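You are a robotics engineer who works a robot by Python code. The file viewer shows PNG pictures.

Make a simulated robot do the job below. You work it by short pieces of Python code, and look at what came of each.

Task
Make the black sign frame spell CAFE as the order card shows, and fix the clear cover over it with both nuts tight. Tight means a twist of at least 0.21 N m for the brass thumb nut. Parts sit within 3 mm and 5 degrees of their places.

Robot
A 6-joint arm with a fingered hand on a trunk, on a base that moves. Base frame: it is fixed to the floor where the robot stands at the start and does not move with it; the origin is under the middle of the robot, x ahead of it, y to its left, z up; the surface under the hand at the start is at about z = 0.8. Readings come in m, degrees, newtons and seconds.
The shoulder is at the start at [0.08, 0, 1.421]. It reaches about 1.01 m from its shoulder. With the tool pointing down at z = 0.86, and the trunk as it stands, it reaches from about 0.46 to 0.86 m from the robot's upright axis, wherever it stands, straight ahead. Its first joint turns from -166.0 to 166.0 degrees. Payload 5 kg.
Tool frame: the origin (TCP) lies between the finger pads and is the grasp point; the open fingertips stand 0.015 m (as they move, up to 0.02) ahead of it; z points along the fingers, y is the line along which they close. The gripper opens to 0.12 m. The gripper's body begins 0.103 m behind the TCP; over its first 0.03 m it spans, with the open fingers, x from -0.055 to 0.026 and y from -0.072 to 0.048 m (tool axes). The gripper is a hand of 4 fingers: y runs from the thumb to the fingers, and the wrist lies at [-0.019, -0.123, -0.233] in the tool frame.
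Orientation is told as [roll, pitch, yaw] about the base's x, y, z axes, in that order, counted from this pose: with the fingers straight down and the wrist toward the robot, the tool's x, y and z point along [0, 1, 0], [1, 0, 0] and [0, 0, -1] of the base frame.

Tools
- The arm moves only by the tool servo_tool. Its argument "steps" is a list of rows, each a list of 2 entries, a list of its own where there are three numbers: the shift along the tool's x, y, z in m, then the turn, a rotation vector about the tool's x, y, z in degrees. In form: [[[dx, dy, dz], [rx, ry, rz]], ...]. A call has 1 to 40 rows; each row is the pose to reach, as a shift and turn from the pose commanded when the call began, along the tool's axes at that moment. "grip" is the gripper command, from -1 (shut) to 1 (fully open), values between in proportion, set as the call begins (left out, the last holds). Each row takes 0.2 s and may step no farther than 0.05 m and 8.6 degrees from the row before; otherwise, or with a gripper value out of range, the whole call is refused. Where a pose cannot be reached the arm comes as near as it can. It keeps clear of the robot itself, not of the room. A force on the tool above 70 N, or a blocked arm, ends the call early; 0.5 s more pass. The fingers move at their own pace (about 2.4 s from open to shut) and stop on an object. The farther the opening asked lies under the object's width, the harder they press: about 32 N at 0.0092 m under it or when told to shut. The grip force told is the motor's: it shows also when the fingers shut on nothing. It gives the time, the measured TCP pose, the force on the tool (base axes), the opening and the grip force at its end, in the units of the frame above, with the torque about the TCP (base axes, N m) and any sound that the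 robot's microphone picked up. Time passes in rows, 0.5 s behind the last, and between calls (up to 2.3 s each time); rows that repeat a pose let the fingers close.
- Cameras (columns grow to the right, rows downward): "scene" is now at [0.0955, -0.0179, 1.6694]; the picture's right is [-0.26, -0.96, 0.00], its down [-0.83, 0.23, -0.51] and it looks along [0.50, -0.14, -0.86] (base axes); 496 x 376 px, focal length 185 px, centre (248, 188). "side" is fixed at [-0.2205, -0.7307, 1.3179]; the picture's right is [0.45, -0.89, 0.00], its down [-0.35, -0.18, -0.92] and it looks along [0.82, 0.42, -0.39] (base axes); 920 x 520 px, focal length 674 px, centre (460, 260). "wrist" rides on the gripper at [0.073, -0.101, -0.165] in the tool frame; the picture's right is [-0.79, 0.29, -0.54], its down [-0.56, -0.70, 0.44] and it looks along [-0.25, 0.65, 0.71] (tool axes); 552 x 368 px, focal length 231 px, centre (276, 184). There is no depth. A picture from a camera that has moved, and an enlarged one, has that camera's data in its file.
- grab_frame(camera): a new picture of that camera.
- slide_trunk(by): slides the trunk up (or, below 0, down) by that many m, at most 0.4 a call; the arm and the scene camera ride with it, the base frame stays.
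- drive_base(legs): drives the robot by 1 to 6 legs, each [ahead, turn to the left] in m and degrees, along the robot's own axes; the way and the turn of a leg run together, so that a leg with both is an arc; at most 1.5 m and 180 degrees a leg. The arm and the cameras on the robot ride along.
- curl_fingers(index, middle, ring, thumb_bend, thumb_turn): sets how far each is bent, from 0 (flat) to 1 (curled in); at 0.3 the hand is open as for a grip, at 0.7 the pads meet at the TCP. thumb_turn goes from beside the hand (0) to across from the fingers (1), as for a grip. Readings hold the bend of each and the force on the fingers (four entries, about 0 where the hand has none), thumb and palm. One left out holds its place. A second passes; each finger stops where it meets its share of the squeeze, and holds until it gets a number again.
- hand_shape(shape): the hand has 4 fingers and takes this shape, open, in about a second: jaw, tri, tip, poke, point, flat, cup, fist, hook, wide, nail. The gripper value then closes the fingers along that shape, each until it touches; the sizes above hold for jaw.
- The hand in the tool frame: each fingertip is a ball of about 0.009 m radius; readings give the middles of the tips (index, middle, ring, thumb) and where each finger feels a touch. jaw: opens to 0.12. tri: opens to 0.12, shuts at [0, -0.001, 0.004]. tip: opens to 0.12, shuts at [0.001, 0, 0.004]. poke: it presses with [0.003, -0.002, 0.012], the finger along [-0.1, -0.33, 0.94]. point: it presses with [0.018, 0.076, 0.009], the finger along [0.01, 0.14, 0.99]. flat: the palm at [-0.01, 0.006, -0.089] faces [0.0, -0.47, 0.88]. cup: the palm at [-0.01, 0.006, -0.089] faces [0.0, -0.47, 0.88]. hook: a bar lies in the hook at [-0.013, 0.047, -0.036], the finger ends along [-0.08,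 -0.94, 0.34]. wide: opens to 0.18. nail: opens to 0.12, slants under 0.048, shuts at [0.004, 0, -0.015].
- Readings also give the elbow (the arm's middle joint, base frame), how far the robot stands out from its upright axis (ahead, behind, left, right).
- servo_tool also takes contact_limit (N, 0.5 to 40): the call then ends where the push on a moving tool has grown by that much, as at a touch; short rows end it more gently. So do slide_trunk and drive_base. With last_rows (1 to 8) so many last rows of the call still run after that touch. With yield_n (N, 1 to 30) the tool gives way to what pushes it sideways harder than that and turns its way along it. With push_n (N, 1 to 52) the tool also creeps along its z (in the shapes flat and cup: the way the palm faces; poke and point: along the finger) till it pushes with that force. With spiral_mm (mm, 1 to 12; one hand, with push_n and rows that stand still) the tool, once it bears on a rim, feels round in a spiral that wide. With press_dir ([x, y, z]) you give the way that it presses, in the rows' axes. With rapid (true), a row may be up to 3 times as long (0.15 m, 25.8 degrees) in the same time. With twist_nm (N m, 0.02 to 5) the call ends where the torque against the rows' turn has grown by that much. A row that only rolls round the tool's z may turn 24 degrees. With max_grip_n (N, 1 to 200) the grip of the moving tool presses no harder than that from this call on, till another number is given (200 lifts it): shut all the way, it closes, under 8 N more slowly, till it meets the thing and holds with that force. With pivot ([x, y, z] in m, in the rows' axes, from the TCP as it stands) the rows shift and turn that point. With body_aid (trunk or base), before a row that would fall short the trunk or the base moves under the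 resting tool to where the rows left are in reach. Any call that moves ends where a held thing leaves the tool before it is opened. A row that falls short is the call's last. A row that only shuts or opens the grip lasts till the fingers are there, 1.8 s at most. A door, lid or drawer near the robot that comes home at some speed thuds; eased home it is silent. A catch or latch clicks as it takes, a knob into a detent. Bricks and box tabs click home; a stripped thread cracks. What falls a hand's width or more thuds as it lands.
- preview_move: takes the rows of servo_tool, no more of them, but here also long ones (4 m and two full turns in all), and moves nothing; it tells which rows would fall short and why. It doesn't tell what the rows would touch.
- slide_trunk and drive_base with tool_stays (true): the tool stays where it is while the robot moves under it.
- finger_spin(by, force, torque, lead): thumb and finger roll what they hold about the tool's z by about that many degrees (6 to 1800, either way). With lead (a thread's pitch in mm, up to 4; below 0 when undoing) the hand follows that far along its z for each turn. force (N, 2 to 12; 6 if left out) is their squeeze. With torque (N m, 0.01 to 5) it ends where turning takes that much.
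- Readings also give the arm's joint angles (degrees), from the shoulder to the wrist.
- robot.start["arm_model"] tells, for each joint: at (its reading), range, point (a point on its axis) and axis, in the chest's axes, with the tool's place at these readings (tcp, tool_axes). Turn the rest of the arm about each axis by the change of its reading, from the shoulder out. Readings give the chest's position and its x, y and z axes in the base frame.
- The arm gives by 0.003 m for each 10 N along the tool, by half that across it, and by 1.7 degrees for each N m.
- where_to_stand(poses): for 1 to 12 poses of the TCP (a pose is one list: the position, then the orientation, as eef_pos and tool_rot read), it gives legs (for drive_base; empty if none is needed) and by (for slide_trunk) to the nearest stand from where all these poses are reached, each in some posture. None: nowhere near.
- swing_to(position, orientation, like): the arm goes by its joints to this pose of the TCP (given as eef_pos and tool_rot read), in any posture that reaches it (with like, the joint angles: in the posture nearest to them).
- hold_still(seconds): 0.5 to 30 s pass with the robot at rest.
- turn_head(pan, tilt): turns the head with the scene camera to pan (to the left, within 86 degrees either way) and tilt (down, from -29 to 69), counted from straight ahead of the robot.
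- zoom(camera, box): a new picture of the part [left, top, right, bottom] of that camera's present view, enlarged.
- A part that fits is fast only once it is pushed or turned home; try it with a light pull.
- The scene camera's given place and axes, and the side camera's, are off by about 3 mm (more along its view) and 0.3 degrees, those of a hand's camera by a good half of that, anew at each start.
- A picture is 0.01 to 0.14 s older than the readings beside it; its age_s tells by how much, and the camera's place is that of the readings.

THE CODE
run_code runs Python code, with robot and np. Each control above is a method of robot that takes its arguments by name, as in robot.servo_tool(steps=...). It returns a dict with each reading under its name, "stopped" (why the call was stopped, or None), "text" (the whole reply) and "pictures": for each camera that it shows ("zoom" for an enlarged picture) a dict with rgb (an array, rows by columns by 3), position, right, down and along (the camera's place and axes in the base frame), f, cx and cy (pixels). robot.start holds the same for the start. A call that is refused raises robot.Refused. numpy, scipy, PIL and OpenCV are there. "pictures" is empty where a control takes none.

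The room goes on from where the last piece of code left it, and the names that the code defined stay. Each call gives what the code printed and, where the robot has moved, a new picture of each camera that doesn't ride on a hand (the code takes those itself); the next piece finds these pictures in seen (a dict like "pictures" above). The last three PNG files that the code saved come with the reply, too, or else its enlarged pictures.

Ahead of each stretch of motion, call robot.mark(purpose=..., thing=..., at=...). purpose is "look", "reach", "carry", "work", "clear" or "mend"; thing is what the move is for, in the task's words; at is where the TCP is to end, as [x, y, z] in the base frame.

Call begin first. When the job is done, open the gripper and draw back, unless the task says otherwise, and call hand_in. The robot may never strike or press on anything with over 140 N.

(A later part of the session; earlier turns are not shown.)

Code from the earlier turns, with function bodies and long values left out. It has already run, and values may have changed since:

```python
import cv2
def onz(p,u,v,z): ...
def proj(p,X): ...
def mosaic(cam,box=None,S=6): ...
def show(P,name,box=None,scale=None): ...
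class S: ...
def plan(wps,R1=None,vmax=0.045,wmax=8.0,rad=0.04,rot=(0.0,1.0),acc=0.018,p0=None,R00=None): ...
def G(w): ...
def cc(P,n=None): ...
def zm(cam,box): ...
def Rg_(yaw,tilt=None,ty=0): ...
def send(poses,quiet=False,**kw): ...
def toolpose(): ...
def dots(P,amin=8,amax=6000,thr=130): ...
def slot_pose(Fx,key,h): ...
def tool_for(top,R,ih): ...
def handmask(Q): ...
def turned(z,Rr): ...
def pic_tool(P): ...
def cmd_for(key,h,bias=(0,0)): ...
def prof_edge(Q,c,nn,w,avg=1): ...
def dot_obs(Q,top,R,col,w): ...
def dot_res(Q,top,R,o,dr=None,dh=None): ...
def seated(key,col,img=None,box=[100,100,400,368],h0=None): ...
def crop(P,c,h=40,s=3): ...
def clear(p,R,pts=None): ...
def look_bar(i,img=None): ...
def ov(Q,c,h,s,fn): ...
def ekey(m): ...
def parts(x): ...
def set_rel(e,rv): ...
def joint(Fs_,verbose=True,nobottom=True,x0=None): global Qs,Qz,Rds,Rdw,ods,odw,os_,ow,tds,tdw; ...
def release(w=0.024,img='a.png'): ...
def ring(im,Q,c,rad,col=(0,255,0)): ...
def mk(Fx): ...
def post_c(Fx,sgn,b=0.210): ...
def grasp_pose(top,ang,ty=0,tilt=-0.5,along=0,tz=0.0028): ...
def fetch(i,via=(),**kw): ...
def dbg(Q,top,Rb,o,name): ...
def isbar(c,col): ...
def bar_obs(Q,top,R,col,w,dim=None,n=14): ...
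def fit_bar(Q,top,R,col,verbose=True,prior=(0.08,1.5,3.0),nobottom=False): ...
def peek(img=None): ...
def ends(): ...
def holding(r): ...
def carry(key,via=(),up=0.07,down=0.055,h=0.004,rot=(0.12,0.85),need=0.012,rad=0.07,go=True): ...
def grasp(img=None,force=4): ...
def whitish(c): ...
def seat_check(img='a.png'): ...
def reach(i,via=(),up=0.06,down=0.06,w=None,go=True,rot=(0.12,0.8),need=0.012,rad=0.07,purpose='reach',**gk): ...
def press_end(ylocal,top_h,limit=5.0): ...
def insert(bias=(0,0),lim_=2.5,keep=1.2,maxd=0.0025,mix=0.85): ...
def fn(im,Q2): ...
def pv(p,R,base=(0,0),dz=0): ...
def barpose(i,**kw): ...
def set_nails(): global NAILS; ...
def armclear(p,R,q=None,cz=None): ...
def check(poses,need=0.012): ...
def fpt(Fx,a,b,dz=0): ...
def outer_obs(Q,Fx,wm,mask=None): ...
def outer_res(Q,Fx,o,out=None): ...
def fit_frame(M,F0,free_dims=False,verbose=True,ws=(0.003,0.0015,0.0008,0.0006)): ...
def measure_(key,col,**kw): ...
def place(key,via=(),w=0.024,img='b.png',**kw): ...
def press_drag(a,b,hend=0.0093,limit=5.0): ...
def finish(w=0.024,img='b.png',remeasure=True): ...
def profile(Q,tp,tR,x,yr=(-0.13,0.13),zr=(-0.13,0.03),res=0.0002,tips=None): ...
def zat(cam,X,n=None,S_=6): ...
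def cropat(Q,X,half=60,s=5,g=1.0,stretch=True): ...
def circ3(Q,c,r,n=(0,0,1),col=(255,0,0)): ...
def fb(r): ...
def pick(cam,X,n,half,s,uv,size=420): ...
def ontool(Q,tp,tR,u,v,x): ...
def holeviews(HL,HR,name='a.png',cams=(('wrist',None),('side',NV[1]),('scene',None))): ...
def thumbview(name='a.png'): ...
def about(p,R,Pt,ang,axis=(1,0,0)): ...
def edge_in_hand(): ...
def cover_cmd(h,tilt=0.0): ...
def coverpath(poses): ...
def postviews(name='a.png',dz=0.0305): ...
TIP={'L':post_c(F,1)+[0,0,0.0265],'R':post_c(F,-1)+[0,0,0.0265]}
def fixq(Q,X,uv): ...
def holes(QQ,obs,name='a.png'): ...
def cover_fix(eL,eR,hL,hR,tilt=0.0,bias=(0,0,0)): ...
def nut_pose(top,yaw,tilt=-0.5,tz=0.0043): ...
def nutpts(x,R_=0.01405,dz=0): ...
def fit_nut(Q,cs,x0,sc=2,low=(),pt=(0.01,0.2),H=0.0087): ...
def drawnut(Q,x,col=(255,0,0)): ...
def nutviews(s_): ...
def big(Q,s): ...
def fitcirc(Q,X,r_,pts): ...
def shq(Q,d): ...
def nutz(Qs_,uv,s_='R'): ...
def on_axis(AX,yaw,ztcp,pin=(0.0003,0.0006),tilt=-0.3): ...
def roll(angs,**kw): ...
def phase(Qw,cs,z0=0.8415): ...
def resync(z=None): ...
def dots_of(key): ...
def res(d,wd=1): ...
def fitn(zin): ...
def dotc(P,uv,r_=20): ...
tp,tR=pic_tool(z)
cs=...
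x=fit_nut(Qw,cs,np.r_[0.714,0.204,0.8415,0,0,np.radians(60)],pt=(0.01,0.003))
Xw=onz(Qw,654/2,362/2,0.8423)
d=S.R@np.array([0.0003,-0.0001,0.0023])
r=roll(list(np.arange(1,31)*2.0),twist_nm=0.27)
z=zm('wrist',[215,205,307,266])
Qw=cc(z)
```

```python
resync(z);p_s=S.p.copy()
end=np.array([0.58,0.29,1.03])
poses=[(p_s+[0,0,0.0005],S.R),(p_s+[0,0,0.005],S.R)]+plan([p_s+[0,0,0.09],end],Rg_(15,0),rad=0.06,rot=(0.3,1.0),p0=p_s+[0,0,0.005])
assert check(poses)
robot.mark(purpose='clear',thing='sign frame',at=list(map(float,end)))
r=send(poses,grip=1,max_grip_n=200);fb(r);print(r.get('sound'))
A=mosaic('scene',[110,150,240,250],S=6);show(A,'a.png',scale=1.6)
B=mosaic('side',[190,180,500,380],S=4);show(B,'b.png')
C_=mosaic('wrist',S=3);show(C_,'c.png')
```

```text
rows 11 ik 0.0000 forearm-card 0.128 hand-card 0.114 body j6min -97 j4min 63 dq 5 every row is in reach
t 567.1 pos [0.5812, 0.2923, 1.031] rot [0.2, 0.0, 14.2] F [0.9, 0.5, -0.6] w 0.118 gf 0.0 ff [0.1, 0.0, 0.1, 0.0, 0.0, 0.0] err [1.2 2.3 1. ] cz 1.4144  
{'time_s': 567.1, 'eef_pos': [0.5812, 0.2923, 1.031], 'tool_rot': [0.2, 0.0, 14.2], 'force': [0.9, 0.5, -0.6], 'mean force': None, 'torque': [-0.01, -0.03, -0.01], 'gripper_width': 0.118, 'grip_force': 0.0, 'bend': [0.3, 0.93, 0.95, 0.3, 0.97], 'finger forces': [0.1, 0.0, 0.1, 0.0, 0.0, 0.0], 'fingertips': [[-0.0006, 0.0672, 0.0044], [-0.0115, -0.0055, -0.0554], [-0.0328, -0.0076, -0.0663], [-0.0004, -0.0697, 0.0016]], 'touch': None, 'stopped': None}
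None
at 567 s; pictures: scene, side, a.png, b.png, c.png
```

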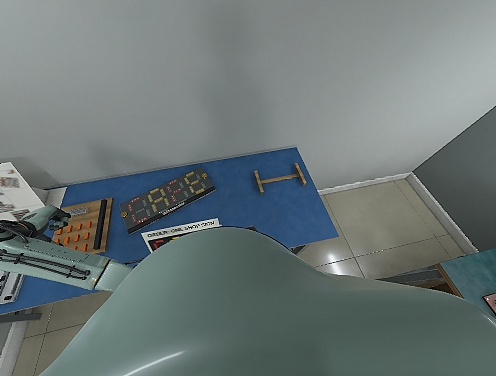

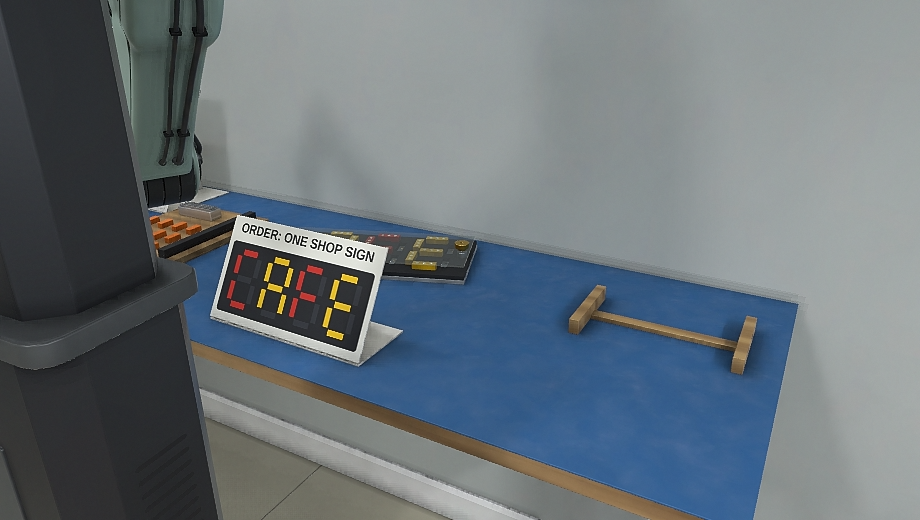

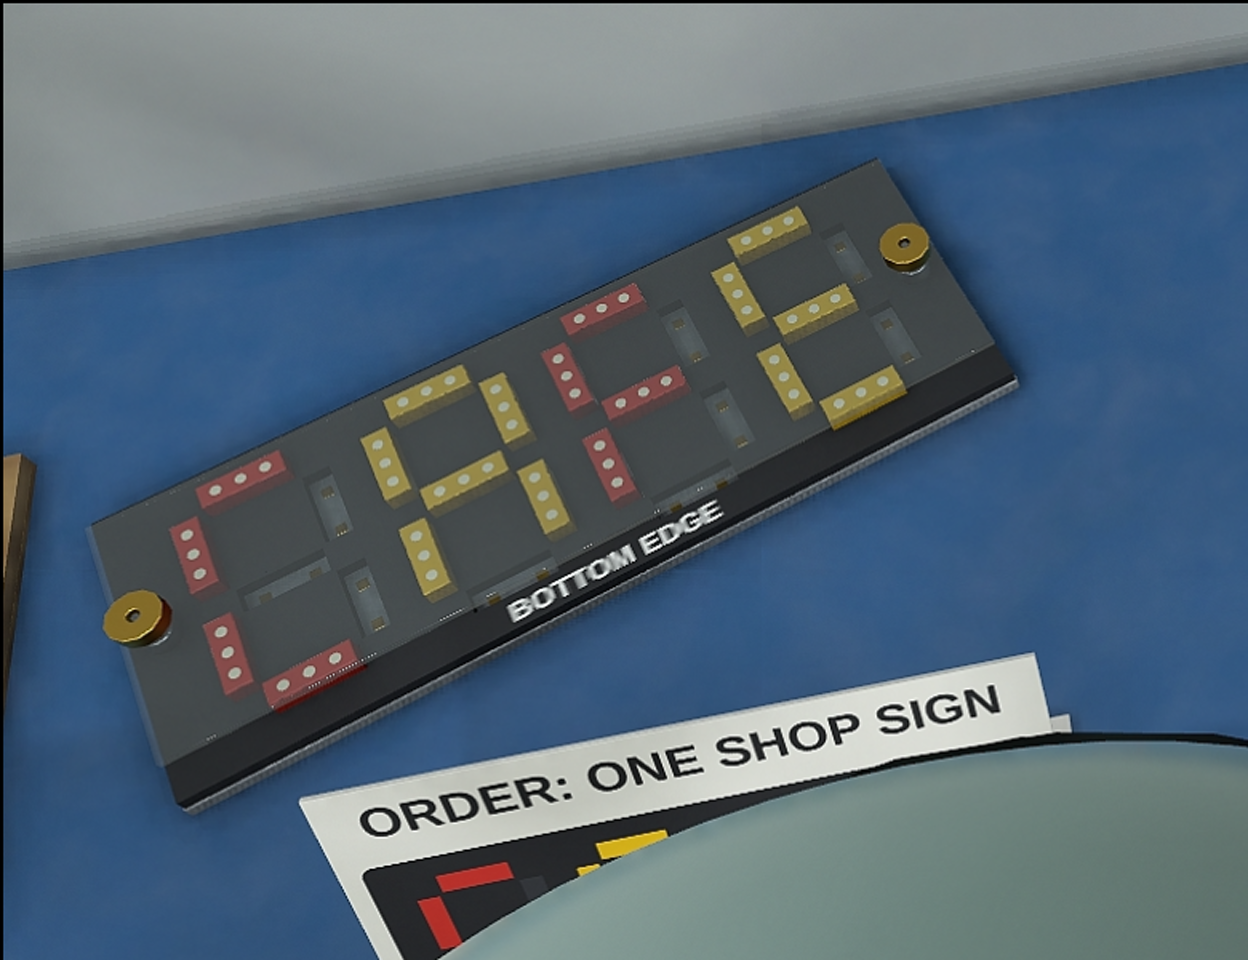

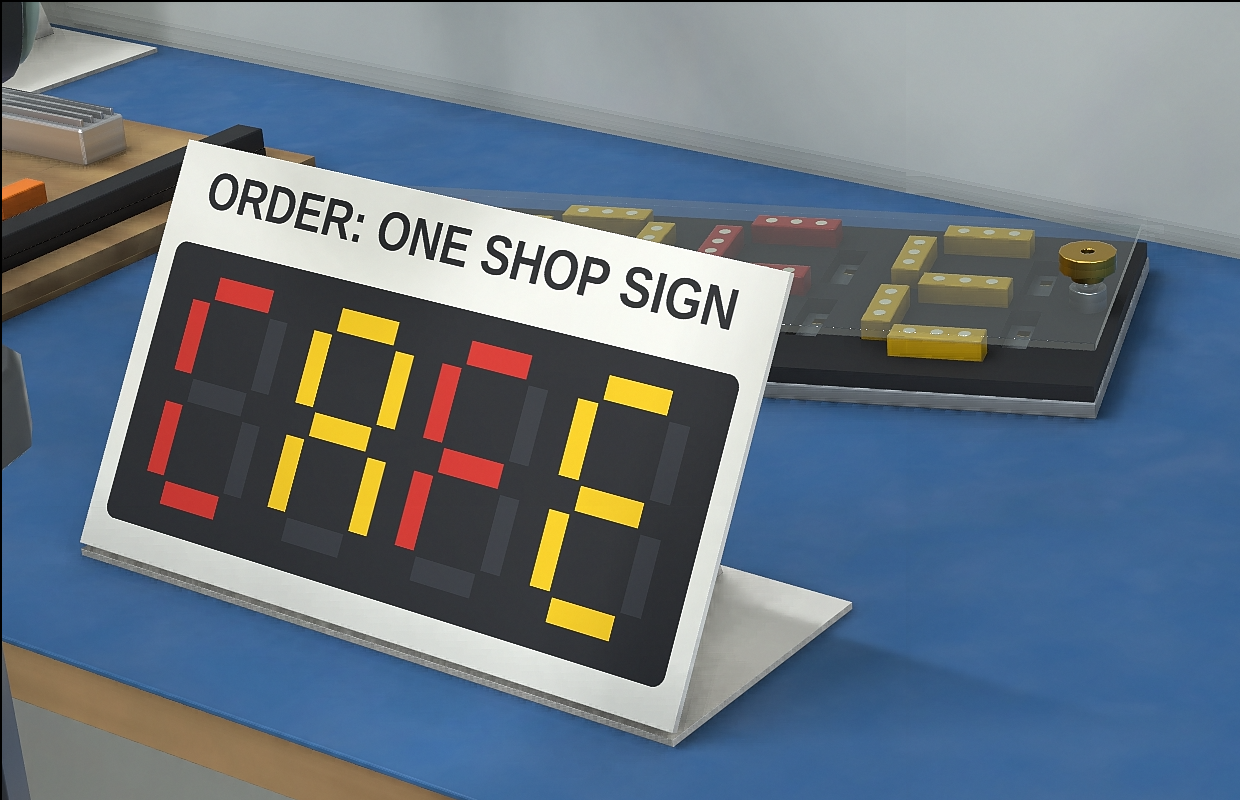

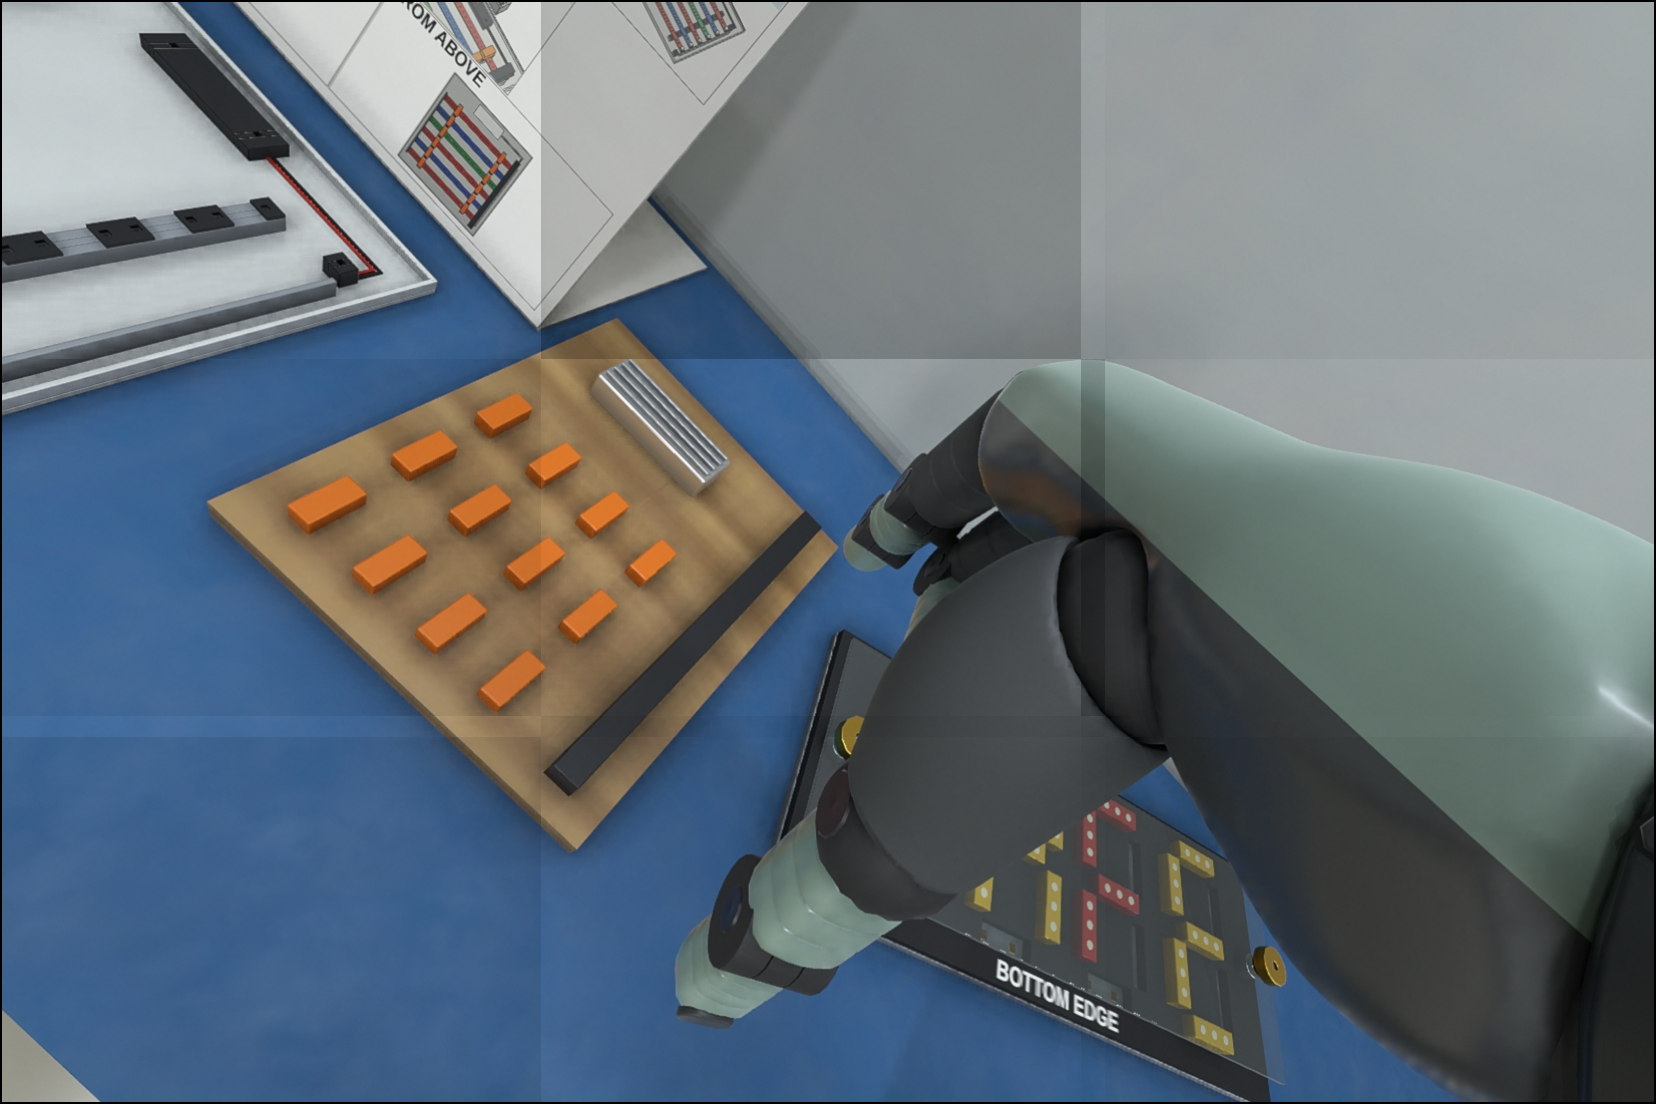

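```python
x=fit_nut(Qw,[(586,182),(524,231),(496,319),(512,418),(802,307),(822,399)],np.r_[0.714,0.204,0.8415,0,0,np.radians(15)],pt=(0.002,0.003))
T_=np.r_[TIP['L'][:2],0.842]
A=cropat(zat('wrist',T_),T_,half=75,s=6);B=cropat(zat('scene',T_),T_,half=30,s=15)
ims=[]
for Q_ in (A,B):
    for u in proj(Q_,nutpts(np.r_[T_,0,0,x[5]],R_=0.0165)[0]): cv2.circle(Q_['rgb'],(int(u[0]),int(u[1])),4,(255,0,0),-1)
    ims.append(Q_['rgb'])
show(np.hstack(ims),'a.png')
```

```text
nut [0.7138 0.204  0.841 ] tilt [0.01 0.07] phase 14.2 rms 0.75 sd [0.35 0.28 0.61 0.16 0.17 0.2 ]
at 567 s; pictures: a.png
```

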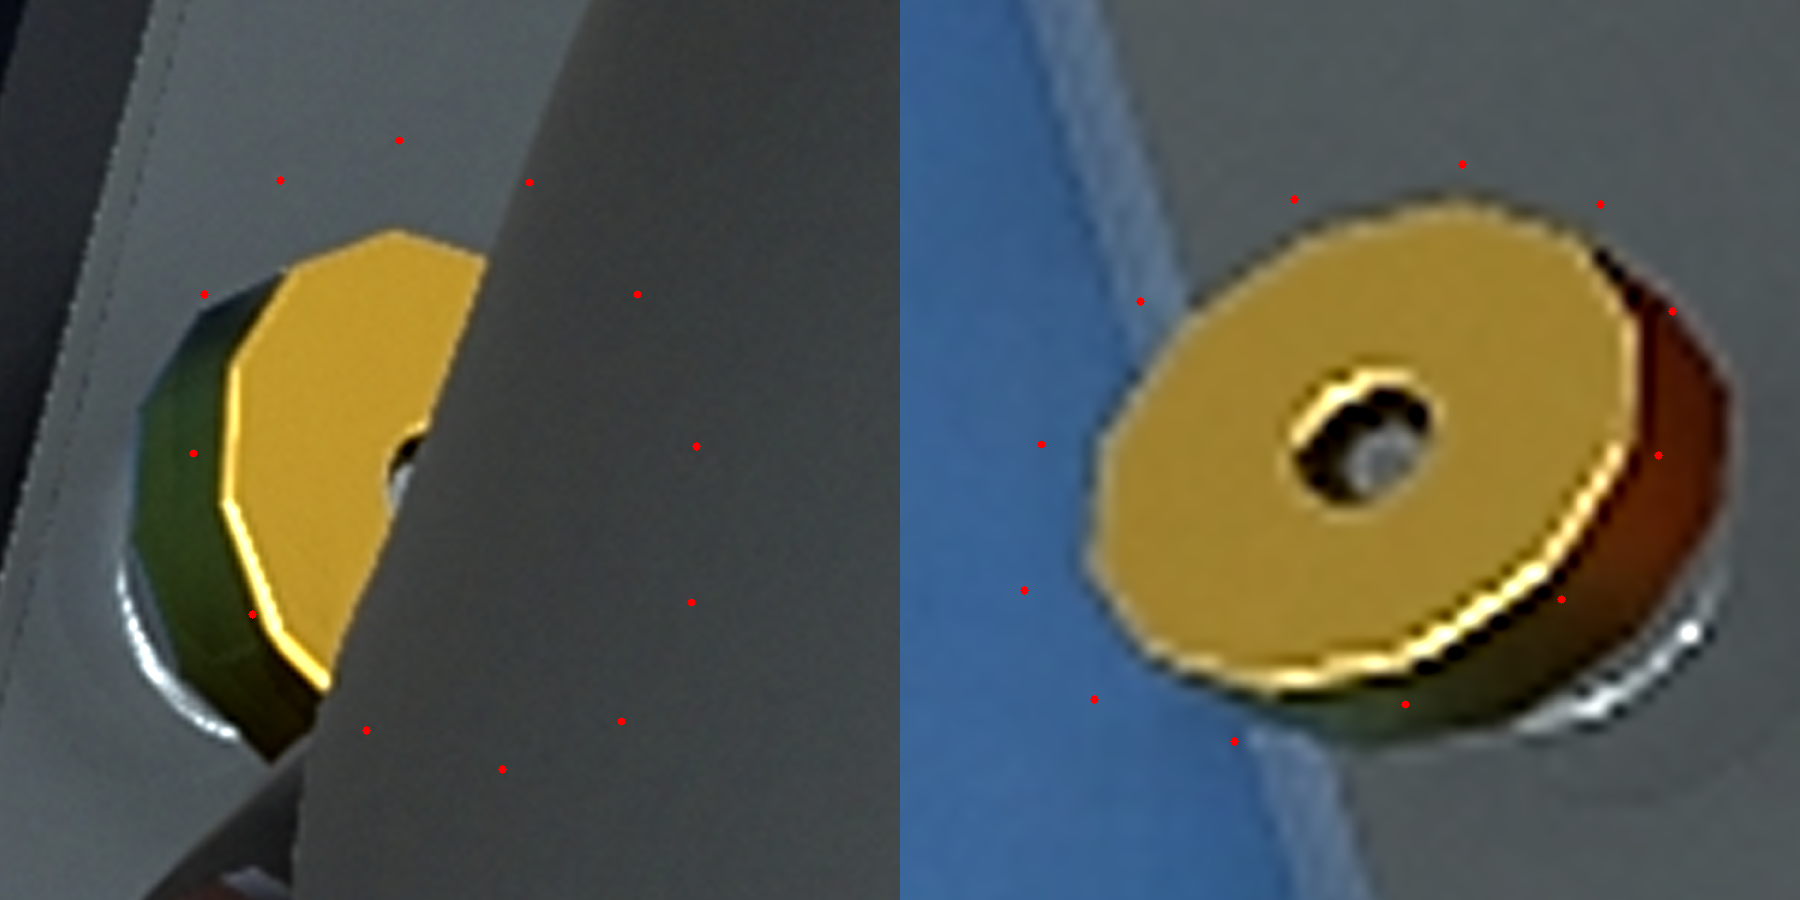

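Request:
hand_in()

```text
Handed in.
```

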